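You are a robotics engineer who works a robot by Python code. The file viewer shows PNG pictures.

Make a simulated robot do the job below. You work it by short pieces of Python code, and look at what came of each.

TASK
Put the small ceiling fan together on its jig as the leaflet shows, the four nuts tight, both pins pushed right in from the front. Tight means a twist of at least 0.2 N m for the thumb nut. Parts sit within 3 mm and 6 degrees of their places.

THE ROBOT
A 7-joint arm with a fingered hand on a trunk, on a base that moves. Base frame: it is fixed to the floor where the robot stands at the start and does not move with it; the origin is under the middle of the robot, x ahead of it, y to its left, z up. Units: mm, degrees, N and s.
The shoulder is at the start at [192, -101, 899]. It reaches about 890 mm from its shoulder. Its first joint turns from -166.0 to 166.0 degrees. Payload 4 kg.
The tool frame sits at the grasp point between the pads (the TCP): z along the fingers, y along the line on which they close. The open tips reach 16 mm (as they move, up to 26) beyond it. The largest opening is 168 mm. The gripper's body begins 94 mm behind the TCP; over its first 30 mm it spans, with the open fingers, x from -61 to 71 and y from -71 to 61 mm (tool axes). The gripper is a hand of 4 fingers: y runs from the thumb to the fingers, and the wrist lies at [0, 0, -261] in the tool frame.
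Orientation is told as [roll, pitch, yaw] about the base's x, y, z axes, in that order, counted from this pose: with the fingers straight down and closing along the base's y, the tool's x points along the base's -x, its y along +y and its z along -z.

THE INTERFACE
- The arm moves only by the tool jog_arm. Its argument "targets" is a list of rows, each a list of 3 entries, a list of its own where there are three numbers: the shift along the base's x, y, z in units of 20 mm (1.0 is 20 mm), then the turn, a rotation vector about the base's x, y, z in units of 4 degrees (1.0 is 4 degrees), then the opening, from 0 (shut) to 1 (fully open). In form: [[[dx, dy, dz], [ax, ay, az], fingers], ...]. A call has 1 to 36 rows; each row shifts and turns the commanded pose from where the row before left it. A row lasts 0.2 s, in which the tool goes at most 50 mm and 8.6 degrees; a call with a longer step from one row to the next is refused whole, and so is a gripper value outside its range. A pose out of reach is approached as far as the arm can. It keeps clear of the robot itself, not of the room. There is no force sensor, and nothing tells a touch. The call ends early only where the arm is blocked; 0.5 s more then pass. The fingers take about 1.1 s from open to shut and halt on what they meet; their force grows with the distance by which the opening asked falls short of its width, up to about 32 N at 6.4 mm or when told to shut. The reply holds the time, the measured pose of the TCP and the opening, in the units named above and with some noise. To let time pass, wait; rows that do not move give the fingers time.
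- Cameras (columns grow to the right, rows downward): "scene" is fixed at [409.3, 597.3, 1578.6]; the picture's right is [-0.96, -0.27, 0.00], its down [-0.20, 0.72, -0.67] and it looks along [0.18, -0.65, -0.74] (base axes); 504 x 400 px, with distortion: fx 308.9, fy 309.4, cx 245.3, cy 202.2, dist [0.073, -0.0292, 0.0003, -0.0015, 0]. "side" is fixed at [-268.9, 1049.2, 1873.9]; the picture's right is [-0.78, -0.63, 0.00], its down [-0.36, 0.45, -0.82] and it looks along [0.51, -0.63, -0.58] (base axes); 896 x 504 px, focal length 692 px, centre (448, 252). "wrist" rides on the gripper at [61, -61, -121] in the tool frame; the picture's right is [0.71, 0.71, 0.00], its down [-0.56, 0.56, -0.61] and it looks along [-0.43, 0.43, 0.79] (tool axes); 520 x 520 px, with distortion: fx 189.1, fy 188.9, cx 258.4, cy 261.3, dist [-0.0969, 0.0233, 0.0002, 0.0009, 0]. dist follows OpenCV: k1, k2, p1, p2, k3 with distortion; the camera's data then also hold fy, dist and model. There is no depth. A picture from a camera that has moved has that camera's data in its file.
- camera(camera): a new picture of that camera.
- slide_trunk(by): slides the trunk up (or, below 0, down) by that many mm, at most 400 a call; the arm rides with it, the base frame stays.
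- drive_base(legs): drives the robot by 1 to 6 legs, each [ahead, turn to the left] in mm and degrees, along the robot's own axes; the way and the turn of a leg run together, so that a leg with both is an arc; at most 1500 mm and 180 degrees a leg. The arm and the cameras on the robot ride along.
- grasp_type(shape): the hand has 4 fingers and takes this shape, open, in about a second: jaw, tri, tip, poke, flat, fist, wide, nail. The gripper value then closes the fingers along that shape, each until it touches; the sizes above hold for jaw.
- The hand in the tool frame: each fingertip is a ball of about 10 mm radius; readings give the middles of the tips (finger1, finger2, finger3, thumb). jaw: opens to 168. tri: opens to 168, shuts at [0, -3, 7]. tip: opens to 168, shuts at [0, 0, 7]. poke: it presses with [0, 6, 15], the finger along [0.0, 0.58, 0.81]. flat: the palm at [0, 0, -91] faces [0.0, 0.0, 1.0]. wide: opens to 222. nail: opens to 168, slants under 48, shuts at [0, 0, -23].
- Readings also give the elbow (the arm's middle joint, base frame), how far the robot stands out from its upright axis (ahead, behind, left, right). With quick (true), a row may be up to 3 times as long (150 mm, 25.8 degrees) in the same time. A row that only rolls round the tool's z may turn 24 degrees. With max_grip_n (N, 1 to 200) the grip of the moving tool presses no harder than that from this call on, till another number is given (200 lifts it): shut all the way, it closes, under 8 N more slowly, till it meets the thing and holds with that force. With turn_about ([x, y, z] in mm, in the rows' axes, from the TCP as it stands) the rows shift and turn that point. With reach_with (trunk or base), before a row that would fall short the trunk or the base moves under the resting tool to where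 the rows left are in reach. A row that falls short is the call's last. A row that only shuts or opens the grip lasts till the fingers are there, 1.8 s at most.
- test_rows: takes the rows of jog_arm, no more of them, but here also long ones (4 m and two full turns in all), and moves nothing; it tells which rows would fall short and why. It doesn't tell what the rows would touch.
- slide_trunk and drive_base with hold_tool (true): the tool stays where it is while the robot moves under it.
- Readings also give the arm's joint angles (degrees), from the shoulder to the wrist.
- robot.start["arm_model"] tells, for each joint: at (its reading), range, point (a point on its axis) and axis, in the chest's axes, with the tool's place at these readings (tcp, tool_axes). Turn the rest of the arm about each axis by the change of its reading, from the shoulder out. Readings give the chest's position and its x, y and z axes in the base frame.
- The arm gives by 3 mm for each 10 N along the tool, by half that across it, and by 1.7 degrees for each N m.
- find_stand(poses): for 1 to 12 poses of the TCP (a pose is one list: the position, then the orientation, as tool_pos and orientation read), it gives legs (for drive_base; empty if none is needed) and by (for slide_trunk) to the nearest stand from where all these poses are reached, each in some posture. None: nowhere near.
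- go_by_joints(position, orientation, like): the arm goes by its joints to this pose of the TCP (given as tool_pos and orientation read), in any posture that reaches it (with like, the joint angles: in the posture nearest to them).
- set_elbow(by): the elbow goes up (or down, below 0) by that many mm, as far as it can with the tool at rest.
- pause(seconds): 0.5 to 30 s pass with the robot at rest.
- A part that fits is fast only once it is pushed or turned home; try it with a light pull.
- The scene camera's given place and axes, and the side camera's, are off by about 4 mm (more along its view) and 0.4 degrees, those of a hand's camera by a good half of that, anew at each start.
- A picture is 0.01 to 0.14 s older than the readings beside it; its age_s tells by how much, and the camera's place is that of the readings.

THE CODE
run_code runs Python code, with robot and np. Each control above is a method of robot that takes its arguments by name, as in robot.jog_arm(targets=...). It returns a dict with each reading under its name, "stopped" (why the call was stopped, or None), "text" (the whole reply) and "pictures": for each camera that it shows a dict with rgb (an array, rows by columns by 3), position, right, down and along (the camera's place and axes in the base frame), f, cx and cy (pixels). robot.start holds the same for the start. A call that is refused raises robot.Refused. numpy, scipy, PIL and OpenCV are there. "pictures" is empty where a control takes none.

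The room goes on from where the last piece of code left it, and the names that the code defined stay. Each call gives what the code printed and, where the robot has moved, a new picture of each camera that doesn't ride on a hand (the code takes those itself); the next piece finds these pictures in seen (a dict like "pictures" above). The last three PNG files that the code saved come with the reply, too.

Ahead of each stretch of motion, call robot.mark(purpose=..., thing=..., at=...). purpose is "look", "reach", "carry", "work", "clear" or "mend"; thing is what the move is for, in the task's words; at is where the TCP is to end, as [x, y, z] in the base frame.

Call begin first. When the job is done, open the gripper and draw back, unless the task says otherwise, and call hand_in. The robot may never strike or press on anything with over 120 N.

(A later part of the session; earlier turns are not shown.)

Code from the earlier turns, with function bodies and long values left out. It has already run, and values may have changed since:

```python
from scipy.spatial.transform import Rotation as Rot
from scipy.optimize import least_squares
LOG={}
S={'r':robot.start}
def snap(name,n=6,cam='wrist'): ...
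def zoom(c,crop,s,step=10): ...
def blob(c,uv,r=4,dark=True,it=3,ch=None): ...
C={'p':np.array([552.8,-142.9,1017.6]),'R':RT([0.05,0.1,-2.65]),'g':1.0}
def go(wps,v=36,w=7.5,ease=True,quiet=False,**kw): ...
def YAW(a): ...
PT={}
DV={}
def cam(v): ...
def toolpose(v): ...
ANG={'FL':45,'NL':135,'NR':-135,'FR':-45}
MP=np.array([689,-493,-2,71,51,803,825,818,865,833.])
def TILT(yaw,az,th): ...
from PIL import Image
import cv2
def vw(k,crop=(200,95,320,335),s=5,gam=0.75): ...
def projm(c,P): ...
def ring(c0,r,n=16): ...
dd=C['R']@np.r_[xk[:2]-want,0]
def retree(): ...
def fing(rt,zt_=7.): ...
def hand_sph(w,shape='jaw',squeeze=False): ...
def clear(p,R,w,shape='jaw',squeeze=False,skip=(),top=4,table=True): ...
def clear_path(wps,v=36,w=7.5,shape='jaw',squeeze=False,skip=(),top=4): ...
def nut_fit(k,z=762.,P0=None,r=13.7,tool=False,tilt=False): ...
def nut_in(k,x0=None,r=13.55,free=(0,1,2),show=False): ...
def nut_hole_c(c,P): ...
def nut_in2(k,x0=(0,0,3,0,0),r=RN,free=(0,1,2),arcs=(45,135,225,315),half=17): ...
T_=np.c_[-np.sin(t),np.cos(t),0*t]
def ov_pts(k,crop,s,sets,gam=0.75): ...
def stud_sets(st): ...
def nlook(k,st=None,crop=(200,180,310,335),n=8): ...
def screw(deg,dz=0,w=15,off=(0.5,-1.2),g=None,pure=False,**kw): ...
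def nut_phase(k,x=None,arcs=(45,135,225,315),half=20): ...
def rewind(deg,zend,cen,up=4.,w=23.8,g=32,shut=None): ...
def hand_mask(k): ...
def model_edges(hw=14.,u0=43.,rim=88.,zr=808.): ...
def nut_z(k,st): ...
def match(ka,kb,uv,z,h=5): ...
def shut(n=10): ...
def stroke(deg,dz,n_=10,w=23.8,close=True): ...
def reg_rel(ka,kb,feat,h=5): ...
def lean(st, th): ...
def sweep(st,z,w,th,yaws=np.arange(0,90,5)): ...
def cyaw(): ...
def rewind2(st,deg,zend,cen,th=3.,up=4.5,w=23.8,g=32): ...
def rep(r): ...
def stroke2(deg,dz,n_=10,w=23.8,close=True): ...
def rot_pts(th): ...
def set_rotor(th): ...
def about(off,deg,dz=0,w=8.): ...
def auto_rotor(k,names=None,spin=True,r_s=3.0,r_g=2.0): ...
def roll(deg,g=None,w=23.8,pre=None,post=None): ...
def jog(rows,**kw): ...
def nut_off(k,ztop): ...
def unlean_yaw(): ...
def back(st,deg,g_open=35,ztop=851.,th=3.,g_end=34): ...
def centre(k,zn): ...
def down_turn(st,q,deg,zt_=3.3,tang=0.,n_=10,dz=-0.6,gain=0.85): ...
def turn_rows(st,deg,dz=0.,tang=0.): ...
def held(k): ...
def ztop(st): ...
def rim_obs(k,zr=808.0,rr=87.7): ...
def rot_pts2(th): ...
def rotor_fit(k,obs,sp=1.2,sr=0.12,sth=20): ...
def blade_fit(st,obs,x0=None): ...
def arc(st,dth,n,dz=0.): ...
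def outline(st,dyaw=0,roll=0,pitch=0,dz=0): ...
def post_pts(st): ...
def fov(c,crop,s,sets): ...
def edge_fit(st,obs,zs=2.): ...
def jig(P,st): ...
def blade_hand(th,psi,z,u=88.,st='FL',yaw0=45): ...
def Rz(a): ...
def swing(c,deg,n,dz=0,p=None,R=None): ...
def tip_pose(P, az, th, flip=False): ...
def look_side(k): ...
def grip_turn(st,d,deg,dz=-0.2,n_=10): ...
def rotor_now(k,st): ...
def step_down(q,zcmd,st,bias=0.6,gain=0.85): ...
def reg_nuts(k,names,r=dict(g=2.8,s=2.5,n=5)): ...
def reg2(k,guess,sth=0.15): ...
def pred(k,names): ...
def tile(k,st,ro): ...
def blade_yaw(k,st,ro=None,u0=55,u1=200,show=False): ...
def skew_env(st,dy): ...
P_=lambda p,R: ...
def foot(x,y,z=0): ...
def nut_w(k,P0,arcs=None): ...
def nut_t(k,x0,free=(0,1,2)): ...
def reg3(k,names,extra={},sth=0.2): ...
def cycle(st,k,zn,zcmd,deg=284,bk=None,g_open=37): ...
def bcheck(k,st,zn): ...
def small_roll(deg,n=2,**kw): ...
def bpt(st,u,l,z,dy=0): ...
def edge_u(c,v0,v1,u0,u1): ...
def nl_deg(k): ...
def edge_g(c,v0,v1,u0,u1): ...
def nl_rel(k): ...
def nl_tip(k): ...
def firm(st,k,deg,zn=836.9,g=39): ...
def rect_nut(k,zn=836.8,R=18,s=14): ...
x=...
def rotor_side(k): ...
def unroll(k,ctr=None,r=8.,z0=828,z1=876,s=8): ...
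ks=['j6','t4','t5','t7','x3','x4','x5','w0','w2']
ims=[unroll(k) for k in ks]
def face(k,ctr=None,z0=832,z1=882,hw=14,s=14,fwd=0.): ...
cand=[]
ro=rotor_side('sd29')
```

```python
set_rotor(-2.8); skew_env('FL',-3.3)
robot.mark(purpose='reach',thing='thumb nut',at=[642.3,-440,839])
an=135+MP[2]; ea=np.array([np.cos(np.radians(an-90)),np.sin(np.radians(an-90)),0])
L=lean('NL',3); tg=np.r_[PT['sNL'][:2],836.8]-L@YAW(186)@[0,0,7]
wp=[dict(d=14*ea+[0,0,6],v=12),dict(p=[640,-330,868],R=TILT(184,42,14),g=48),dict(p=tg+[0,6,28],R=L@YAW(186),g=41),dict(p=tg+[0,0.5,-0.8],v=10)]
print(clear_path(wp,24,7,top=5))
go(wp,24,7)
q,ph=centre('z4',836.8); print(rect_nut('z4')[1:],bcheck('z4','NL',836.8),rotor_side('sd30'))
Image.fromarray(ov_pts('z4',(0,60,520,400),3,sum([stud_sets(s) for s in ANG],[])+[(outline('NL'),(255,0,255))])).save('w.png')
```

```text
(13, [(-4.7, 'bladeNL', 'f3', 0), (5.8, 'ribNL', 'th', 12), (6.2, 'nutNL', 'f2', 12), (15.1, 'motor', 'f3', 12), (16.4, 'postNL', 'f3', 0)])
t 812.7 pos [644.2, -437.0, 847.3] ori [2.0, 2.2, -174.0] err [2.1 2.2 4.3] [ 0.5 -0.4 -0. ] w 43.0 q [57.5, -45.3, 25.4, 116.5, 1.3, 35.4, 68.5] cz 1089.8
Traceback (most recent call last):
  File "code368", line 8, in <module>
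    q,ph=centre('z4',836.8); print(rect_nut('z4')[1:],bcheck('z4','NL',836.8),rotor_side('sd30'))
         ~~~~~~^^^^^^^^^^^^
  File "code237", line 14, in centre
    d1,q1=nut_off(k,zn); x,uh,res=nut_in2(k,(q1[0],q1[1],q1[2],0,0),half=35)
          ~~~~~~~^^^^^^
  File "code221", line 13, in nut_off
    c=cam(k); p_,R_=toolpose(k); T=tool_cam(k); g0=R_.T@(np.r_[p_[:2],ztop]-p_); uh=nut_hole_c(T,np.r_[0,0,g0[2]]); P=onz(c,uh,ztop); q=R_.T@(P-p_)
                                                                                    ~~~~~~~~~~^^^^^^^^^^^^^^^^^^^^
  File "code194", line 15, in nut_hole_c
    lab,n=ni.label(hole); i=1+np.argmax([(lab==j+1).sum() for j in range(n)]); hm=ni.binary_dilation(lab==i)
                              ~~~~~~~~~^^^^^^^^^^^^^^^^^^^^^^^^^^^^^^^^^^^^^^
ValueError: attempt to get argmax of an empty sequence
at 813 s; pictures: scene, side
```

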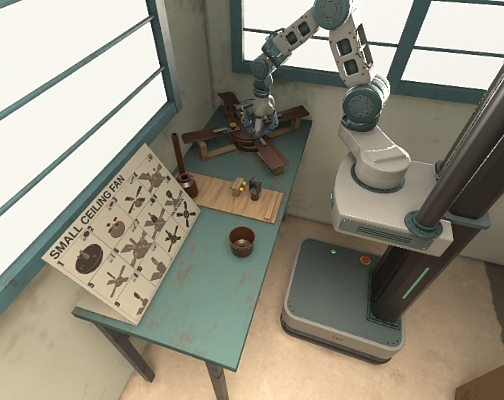

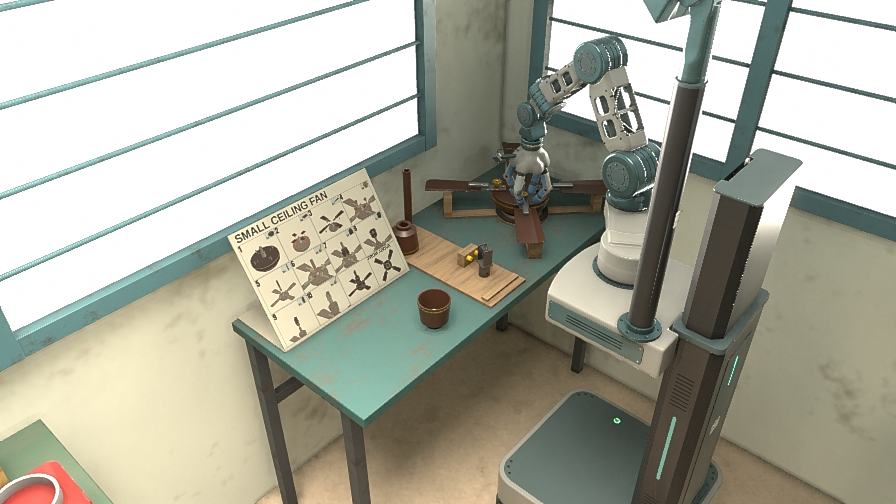

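```python
snap('sd30',n=10,cam='side'); snap('sc30',n=10,cam='scene'); print(S['r']['fingertips'])
Image.fromarray(np.vstack([fov(LOG[k],(415,135,630,270),7,[]) for k in ('sd13','sd30')])).save('w.png')
Image.fromarray(np.vstack([zoom(LOG[k],(175,85,325,185),8) for k in ('sc13','sc30')])).save('w2.png')
Image.fromarray(ov_pts('z4',(0,0,520,400),3,sum([stud_sets(s) for s in ANG],[])+[(outline(s),(255,0,255)) for s in ANG])).save('w3.png')
```

```text
[[32.1, -0.5, 6.9], [0.0, 29.7, 5.7], [-30.2, 0.6, 6.8], [0.4, -30.5, 5.9]]
at 813 s; pictures: w.png, w2.png, w3.png
```

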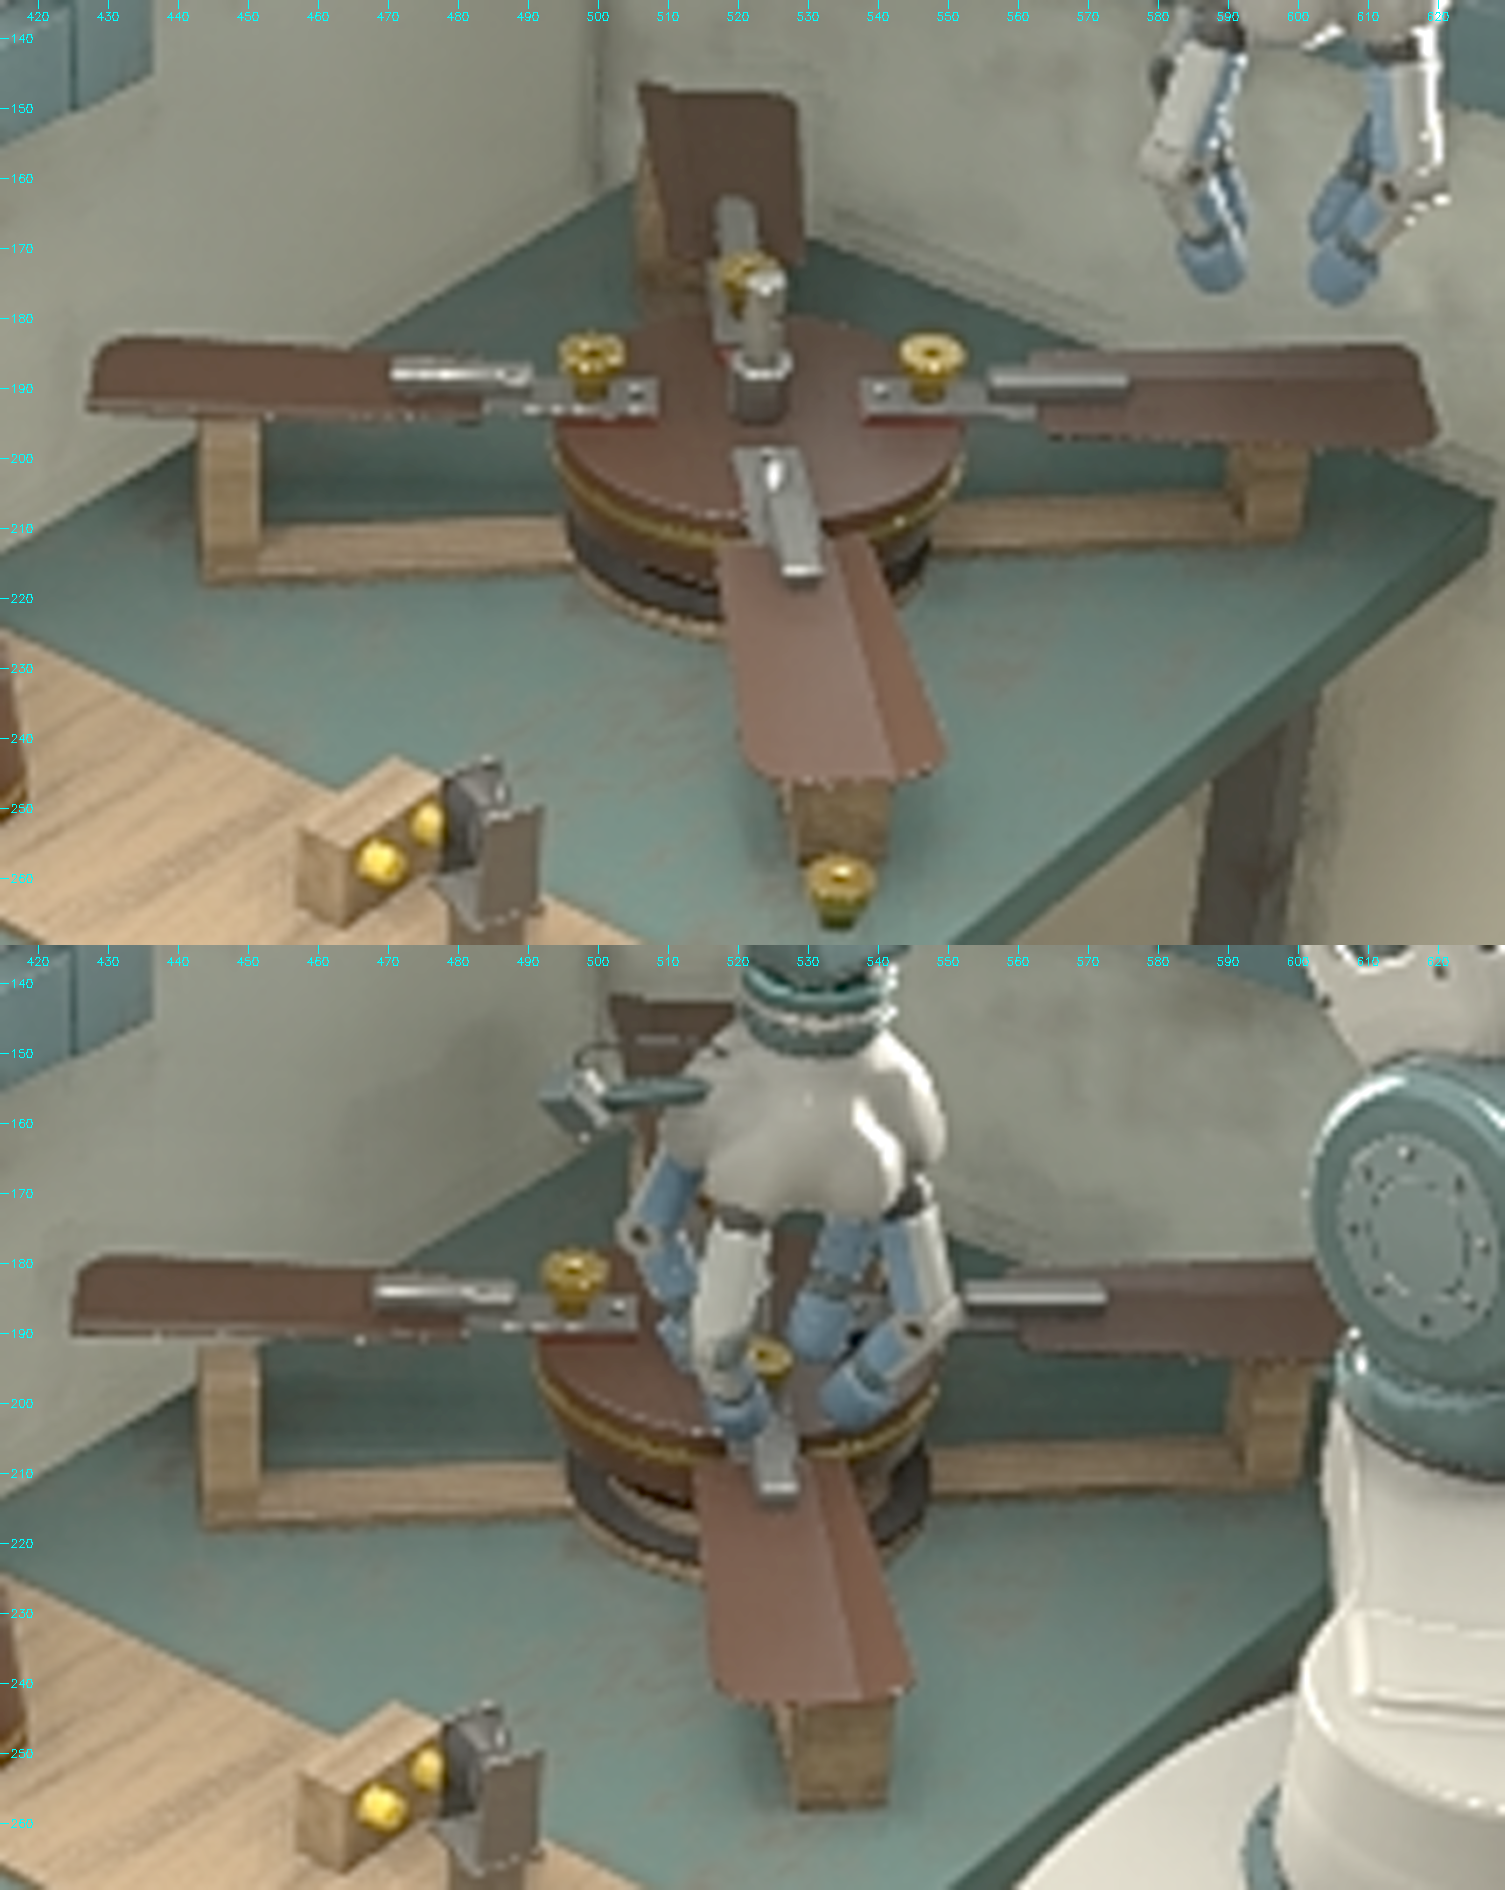

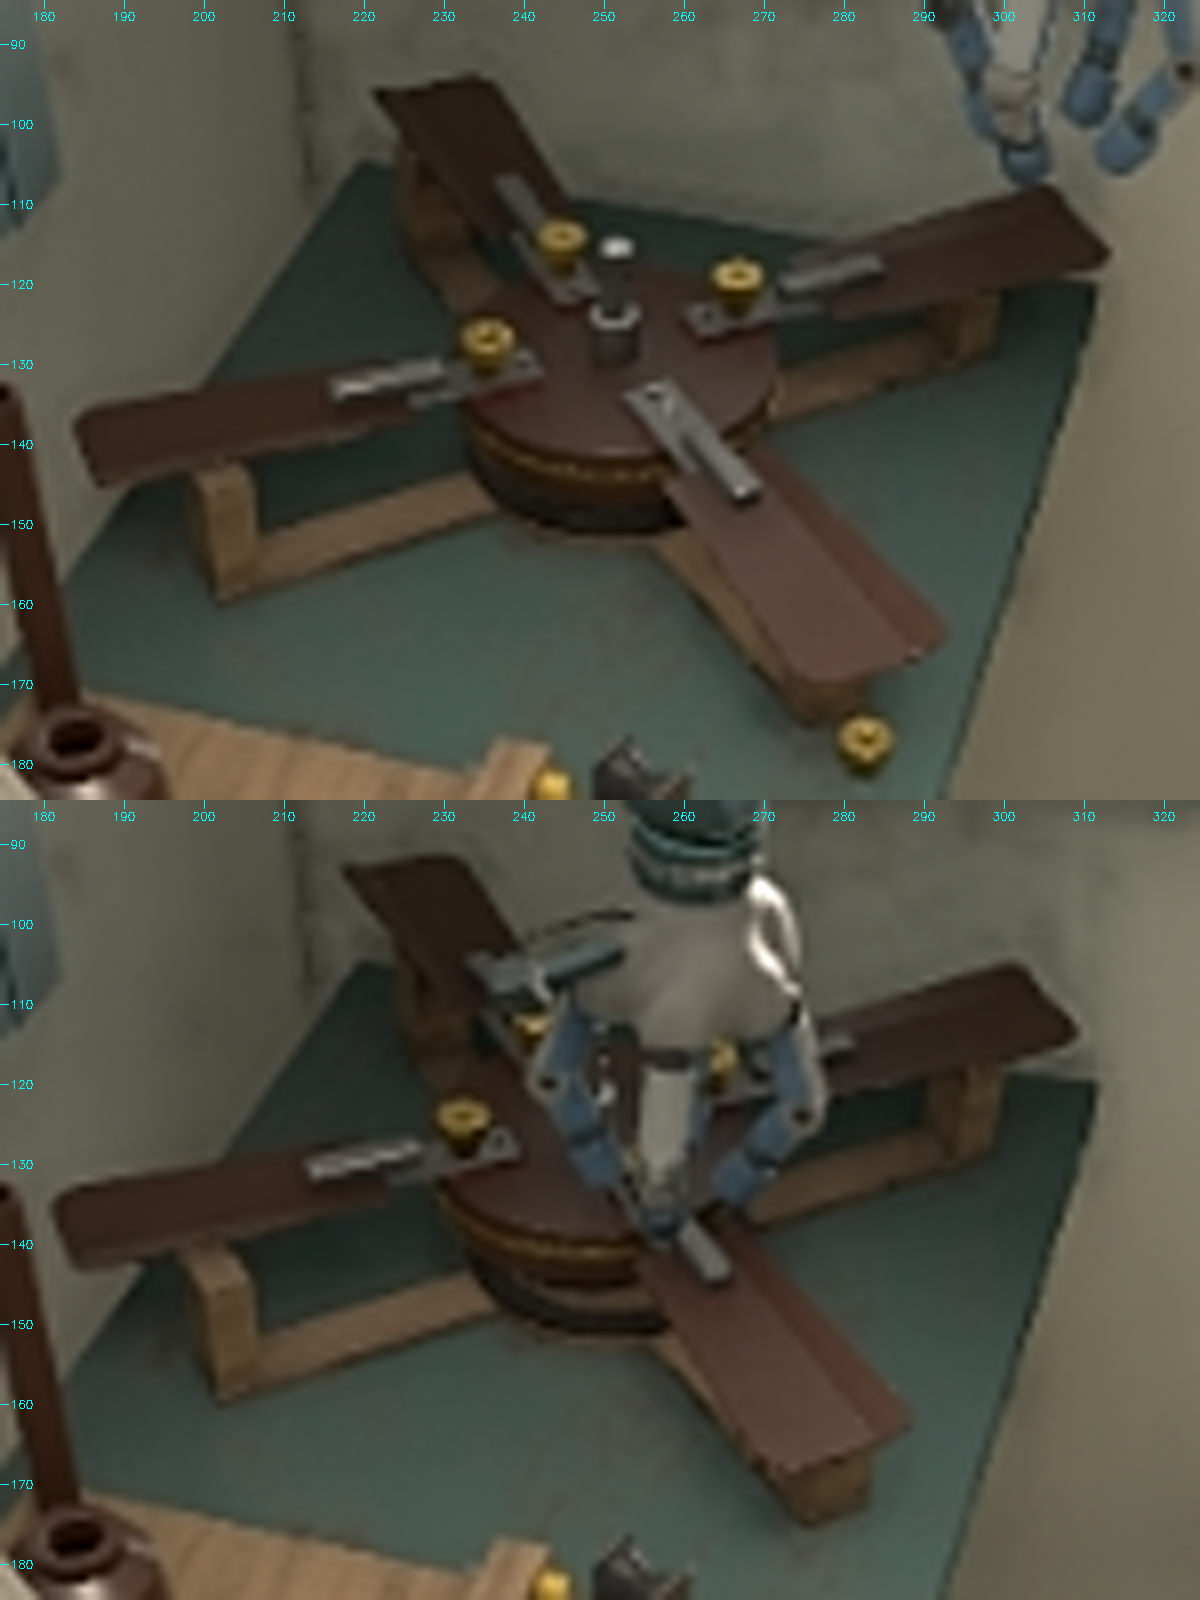

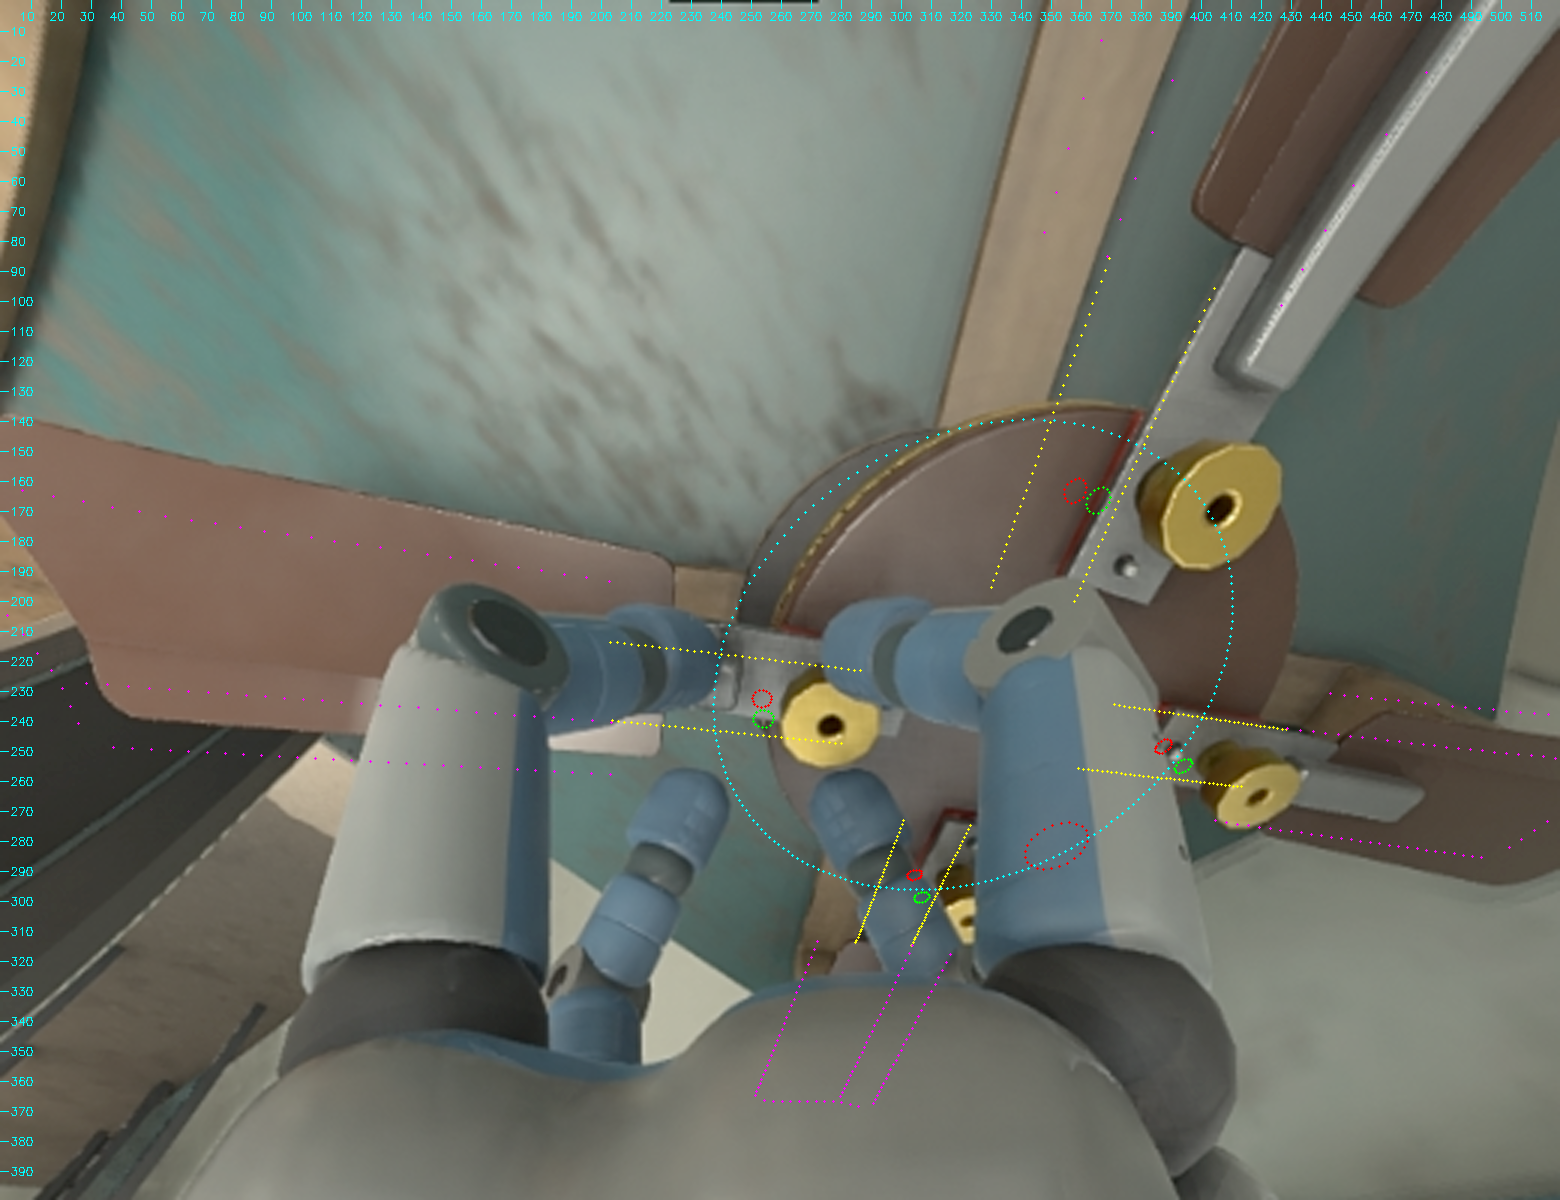

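```python
def fan_pts():
    D={}
    for st,a in ANG.items():
        e=np.array([np.cos(np.radians(a)),np.sin(np.radians(a))]); D['n'+st]=np.r_[72.2*e,836.8]; D['g'+st]=np.r_[52.2*e,819.]
    D['spin']=np.array([0,0,872.5]); return {k:v-[0,0,808.9] for k,v in D.items()}
FP=fan_pts(); M0=np.array([690.8,-493.5,808.9])
def fanW(x,Q): return M0+x[:3]+np.atleast_2d(Q)@(Rot.from_rotvec(np.radians([x[3],x[4],0])).as_matrix()@Rz(x[5])).T
def fan_fit(obsl,x0=None):
    def f(x): return np.concatenate([((projm(c,fanW(x,np.array([FP[n] for n in o])))-np.array(list(o.values())))/s).ravel() for c,o,s in obsl])
    o=least_squares(f,np.array([0,0,0,0,0,-3.]) if x0 is None else x0,loss='soft_l1'); print('fan dx dy dz | tiltx tilty yaw',np.round(o.x,1).tolist(),np.round(o.fun,1).tolist()); return o.x
c=cam('z4')
obs={'nFL':blob(c,(406,169.3),r=6,dark=True),'gFL':blob(c,(376,188.5),r=3.3,dark=False),'nNL':blob(c,(276.5,241.3),r=5,dark=True),'nFR':blob(c,(418.5,265),r=3.5,dark=True),'gFR':(391.5,250),'nNR':(322.3,306.3)}
XF=fan_fit([(c,obs,0.4)]); print(toolpose('z4')[0])
Image.fromarray(np.vstack([zoom(LOG[k],(485,195,565,232),18) for k in ('sd13','sd30')])).save('w.png')
Image.fromarray(np.vstack([zoom(LOG[k],(222,128,282,158),22) for k in ('sc13','sc30')])).save('w2.png')
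Image.fromarray(vw('z3',(320,170,520,300),7)).save('w3.png')
```

```text
fan dx dy dz | tiltx tilty yaw [15.2, -8.9, 5.0, -0.4, -1.0, -5.4] [0.1, 0.4, -0.0, -0.8, -0.3, -0.1, -0.7, -0.7, 0.5, 3.3, 0.5, -0.1]
[ 644.4 -438.3  847.9]
at 813 s; pictures: w.png, w2.png, w3.png
```

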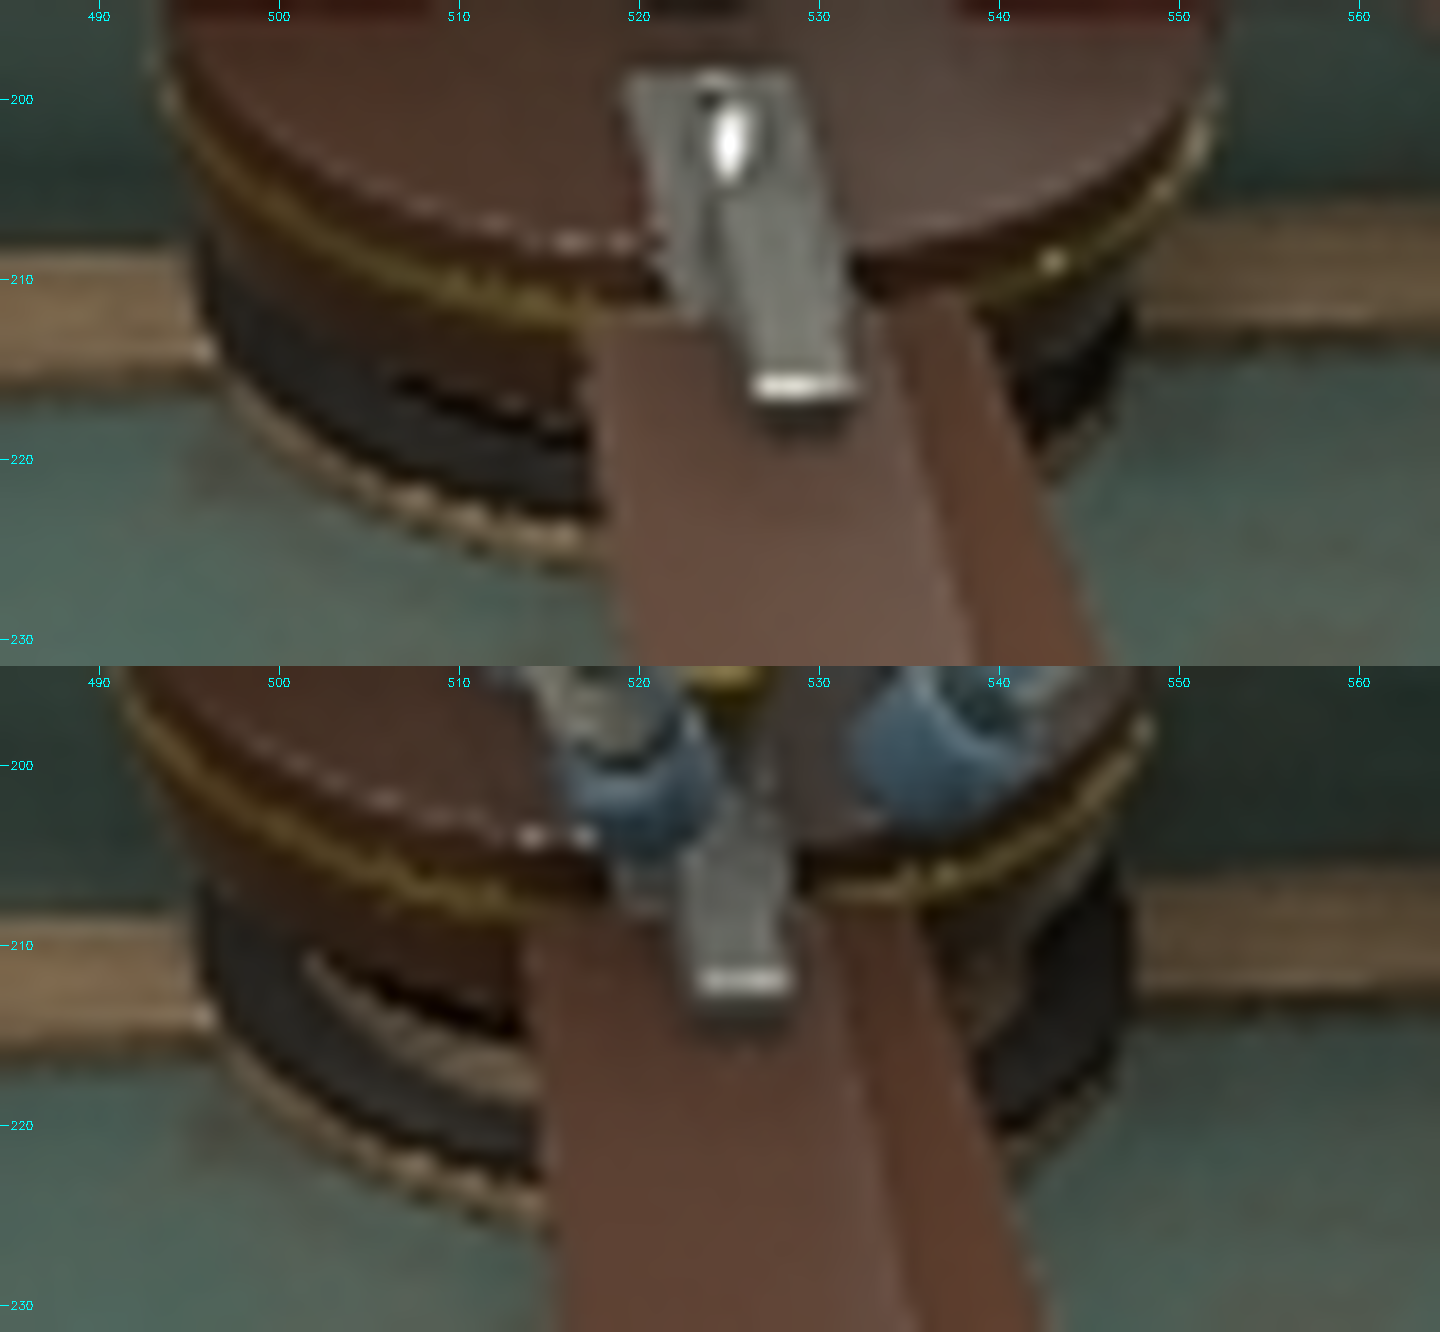

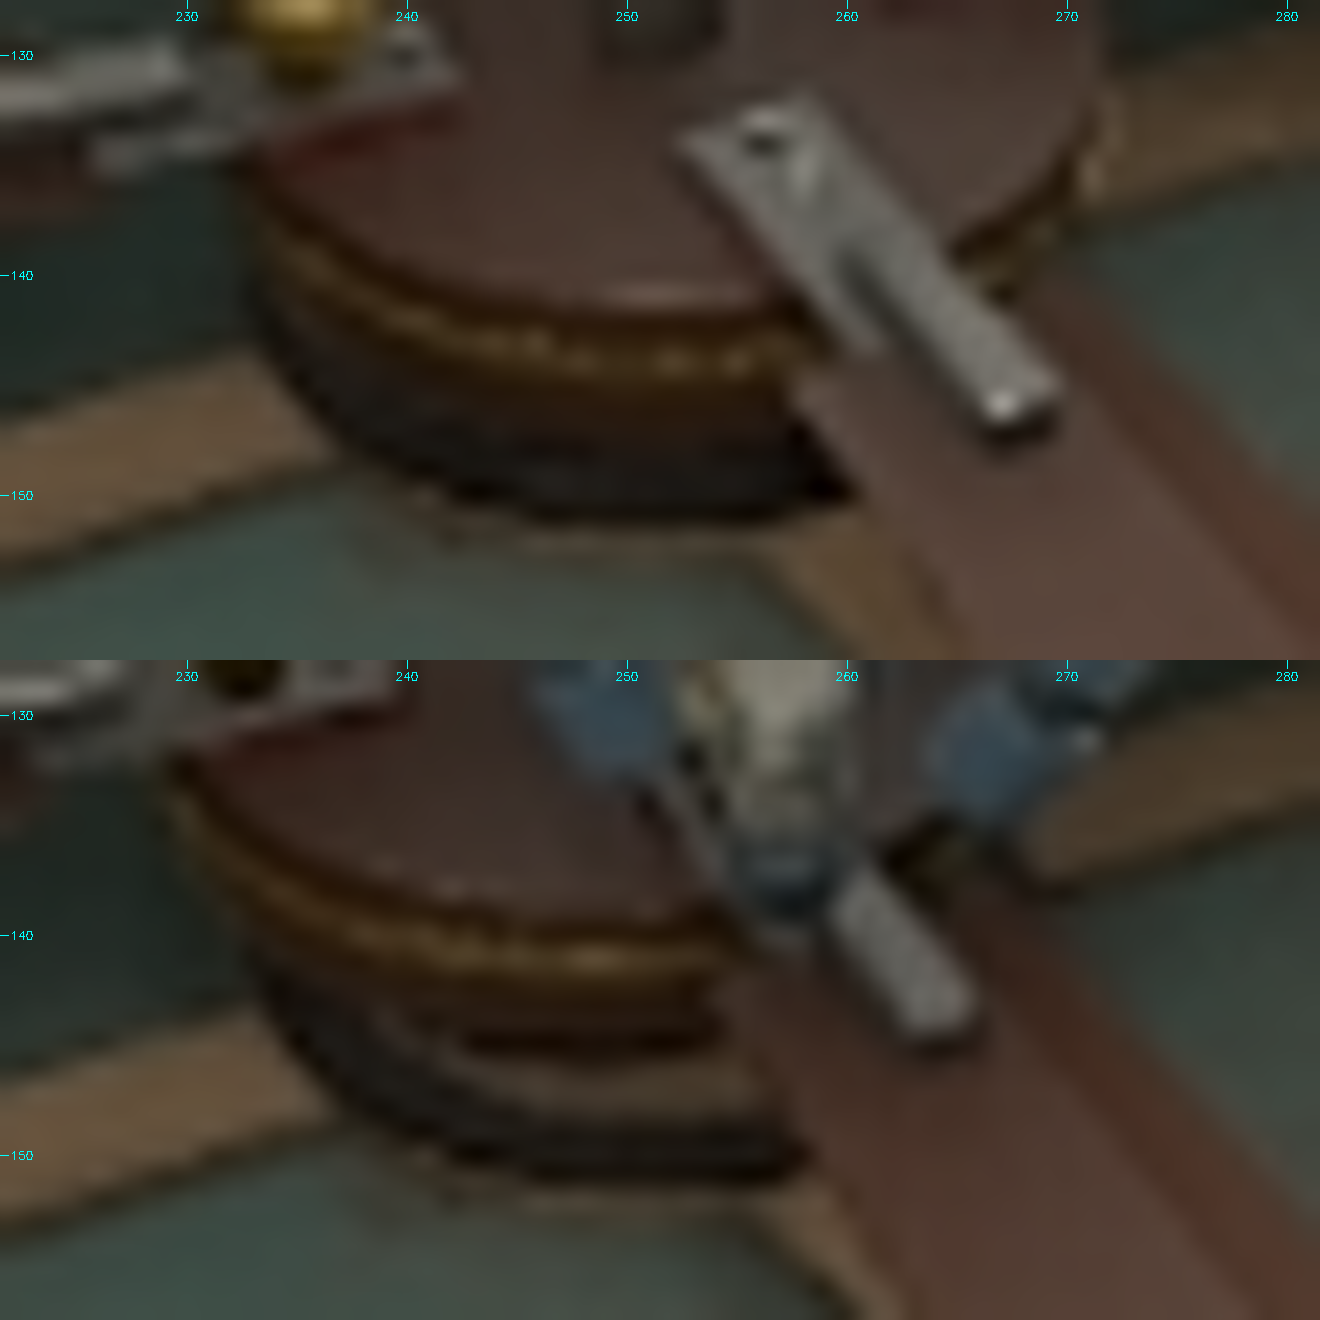

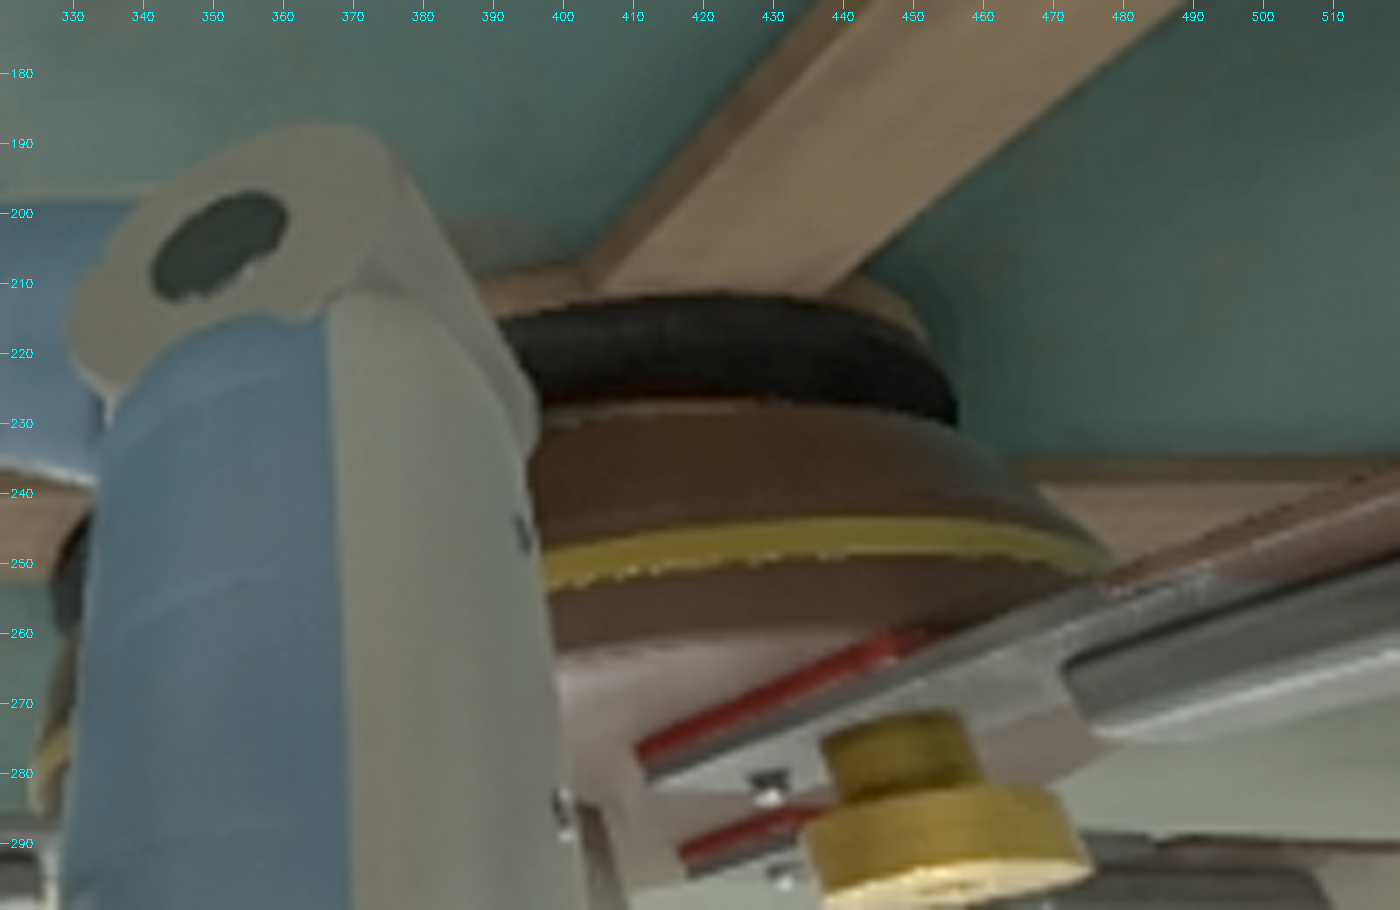

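```python
robot.mark(purpose='mend',thing='motor',at=[642,-440,840])
Pn=fanW(XF,FP['nNL'])[0]; print(Pn)
Rg=lean('NL',3)@YAW(178); tg=Pn-Rg@[0,0,4.5]-[0.8,0,1.2]
go([dict(p=np.r_[C['p'][:2]+[2,2],866],v=12,g=46),dict(p=tg+[0,0,22],R=Rg),dict(p=tg,v=10,g=44)],14,7)
snap('z5',n=8); DV['z5']=np.zeros(6); c=cam('z5'); print(S['r']['fingertips'])
def fan_ov(k,x,crop=(0,60,520,400),s=3):
    sets=[(fanW(x,ring(FP[n],13.1 if n[0]=='n' else 2 if n[0]=='g' else 8,24)[0]),(255,0,0)) for n in FP]+[(fanW(x,ring((0,0,0),87,120)[0]),(0,255,255)),(ring(M0,87,120)[0],(0,255,0))]
    return ov_pts(k,crop,s,sets)
Image.fromarray(fan_ov('z5',XF)).save('w.png')
```

```text
[ 659.6 -446.5  840.6]
t 814.5 pos [657.7, -447.1, 844.8] ori [2.0, 1.9, 178.0] err [-0.9 -0.7  0.9] [ 0.2  0.2 -0. ] w 43.9 q [55.1, -41.8, 27.8, 113.0, 1.9, 36.8, 75.0] cz 1089.5
[[32.1, -0.5, 6.9], [-0.1, 31.2, 6.0], [-31.1, 0.6, 7.4], [-0.8, -32.1, 7.0]]
at 815 s; pictures: scene, side, w.png
```

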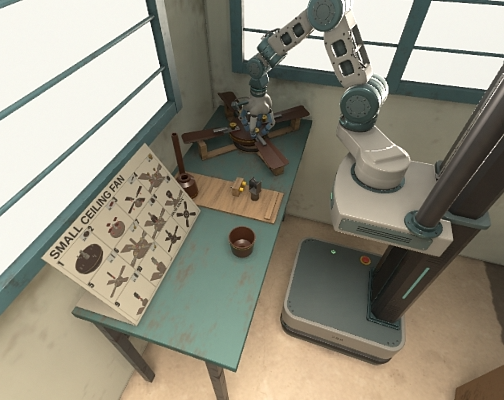

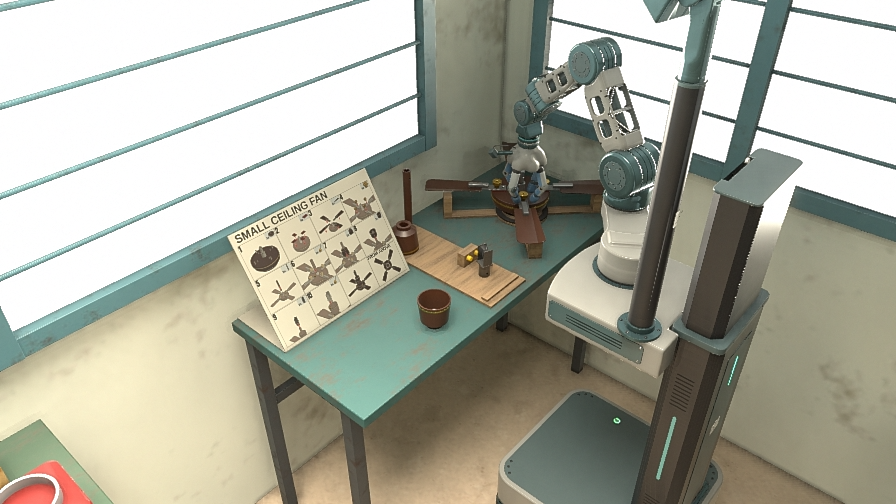

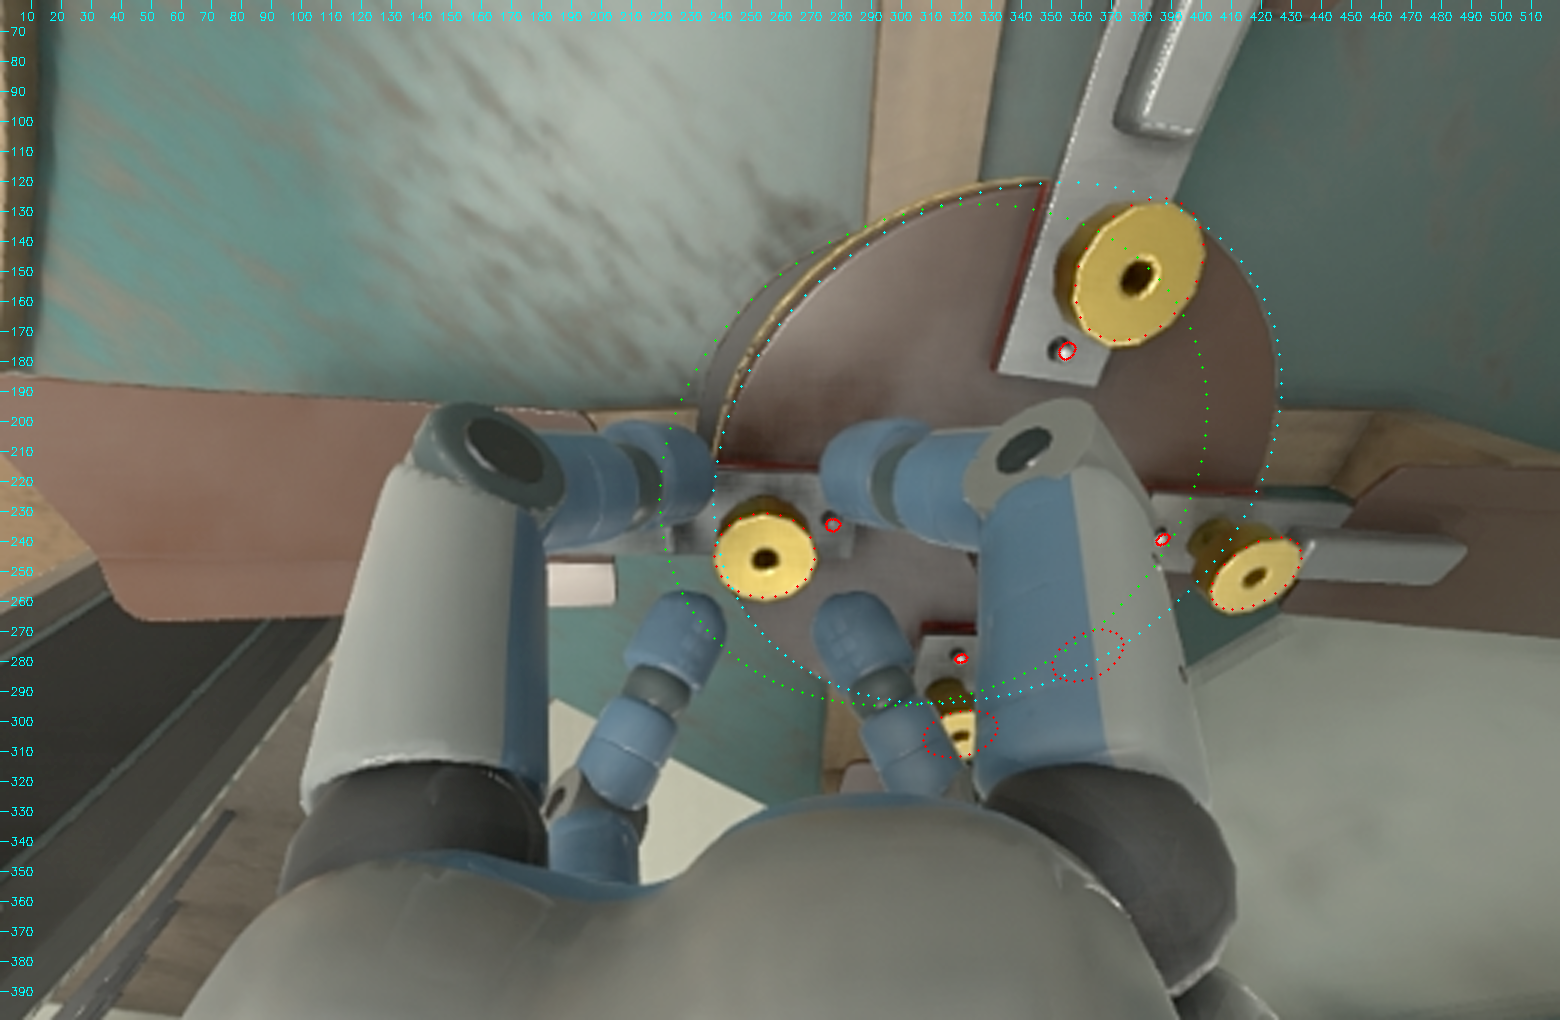

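```python
def fan_track(k,x0,names=('nFL','gFL','nFR','gNR','nNL','nNR'),shift=None):
    if k not in LOG: snap(k,n=8)
    DV[k]=np.zeros(6); c=cam(k); x=np.array(x0,float)
    if shift is not None:   # start from the held nut's place
        p_,R_=toolpose(k); x[:3]+=p_+R_@shift-fanW(x,FP['nNL'])[0]
    for it in range(3):
        obs={}
        for n in names:
            P=fanW(x,FP[n])[0]; uv=projm(c,P)[0]; dist=np.linalg.norm(P-c['position'])
            obs[n]=blob(c,uv,r=max(2.5,{'g':2.0,'n':3.4}[n[0]]*189/dist*(1.6 if it==0 else 1.1)),dark=n[0]=='n')
        import io,contextlib
        if it<2:
            with contextlib.redirect_stdout(io.StringIO()): x=fan_fit([(c,obs,0.4)],x)
        else: x=fan_fit([(c,obs,0.4)],x)
    return x
XF=fan_track('z5',XF); Pn=fanW(XF,FP['nNL'])[0]; p_,R_=toolpose('z5'); q=R_.T@(Pn-p_); print(Pn,q,nut_phase('z5',x=np.r_[q,0,0]))
d=step_down(q,C['p'][2]-(q[2]-2.3),'NL',bias=0.,gain=0.7); C['p']=C['p']+d; C['g']=0.
jog([[(d/20).tolist(),[0,0,0],41/168.],[[0,0,0],[0,0,0],41/168.],[[0,0,0],[0,0,0],0.]],max_grip_n=100)
x,ph=held('z6'); XH=np.array(x[:3])
T_=np.r_[M0[:2]+72.2*np.array([np.cos(np.radians(133.2)),np.sin(np.radians(133.2))]),836.8]; dd=T_-Pn; print(dd)
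go([dict(d=[dd[0]*0.8,dd[1]*0.8,0])],3.5,5,max_grip_n=100)
XF2=fan_track('z7',XF,shift=XH); print(S['r']['fingertips'])
Image.fromarray(fan_ov('z7',XF2)).save('w.png')
```

```text
fan dx dy dz | tiltx tilty yaw [14.6, -9.7, 4.8, -0.7, -0.9, -5.5] [-0.2, 0.4, 0.5, -0.2, -0.1, -0.3, 0.1, 0.6, -0.4, -0.1, 0.1, -0.2]
[ 659.  -447.2  840.3] [ 0.7 -1.9  3.8] (-14.5, 0.16)
step [0.5, 1.3, -1.5] nut top will be at tool z 2.3
t 816.3 pos [659.9, -445.6, 843.4] ori [2.0, 2.0, 177.9] err [ 0.8 -0.5  1. ] [0.15, 0.09, -0.13] w 21.8 q [55.0, -41.8, 28.0, 113.1, 1.8, 36.5, 75.3]
z6 held ([-0.24, 0.15, 3.04, 0.0, 0.0], [255.55, 248.45], 0.07) phase (13.1, 0.11) tool [ 659.1 -445.5  843. ] [[18.9, 0.2, 5.8], [-0.2, 18.2, 5.6], [-19.2, -0.1, 6.5], [0.3, -19.2, 5.9]]
Traceback (most recent call last):
  File "code372", line 19, in <module>
    x,ph=held('z6'); XH=np.array(x[:3])
                        ~~~~~~~~^^^^^^^
ValueError: setting an array element with a sequence. The requested array has an inhomogeneous shape after 1 dimensions. The detected shape was (3,) + inhomogeneous part.
at 816 s; pictures: scene, side
```

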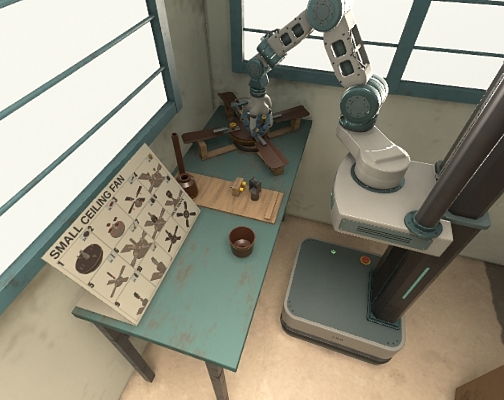

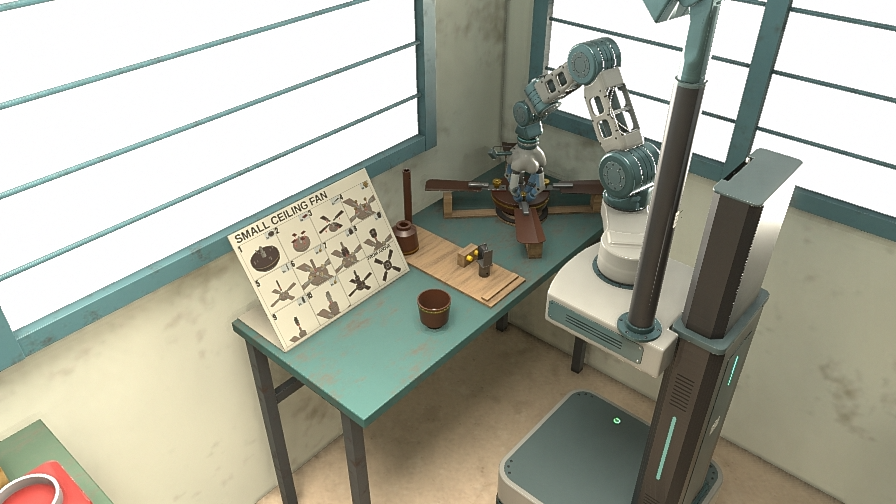

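```python
XH=np.array(x[0][:3])
T_=np.r_[M0[:2]+72.2*np.array([np.cos(np.radians(133.2)),np.sin(np.radians(133.2))]),836.8]; dd=T_-Pn; print(dd)
go([dict(d=[dd[0]*0.8,dd[1]*0.8,0])],3.5,5,max_grip_n=100)
XF2=fan_track('z7',XF,shift=XH); print(S['r']['fingertips'])
Image.fromarray(fan_ov('z7',XF2)).save('w.png')
```

```text
[-17.6   6.4  -3.5]
t 817.8 pos [652.9, -444.8, 843.3] ori [2.5, 2.8, 177.6] err [ 7.9 -4.8  0.9] [-0.4 -0.7 -0.5] w 22.5 q [55.5, -42.6, 26.5, 115.8, 2.1, 34.4, 75.7] cz 1089.9
fan dx dy dz | tiltx tilty yaw [10.3, -6.3, 6.6, -1.0, -0.3, -3.8] [-0.4, -0.1, 0.9, -0.2, -0.1, 0.3, -10.7, 4.3, -0.0, 0.1, 1.9, -13.3]
[[18.9, 0.2, 5.8], [-0.2, 18.2, 5.6], [-18.2, -0.8, 5.9], [0.3, -19.2, 5.9]]
at 818 s; pictures: scene, side, w.png
```

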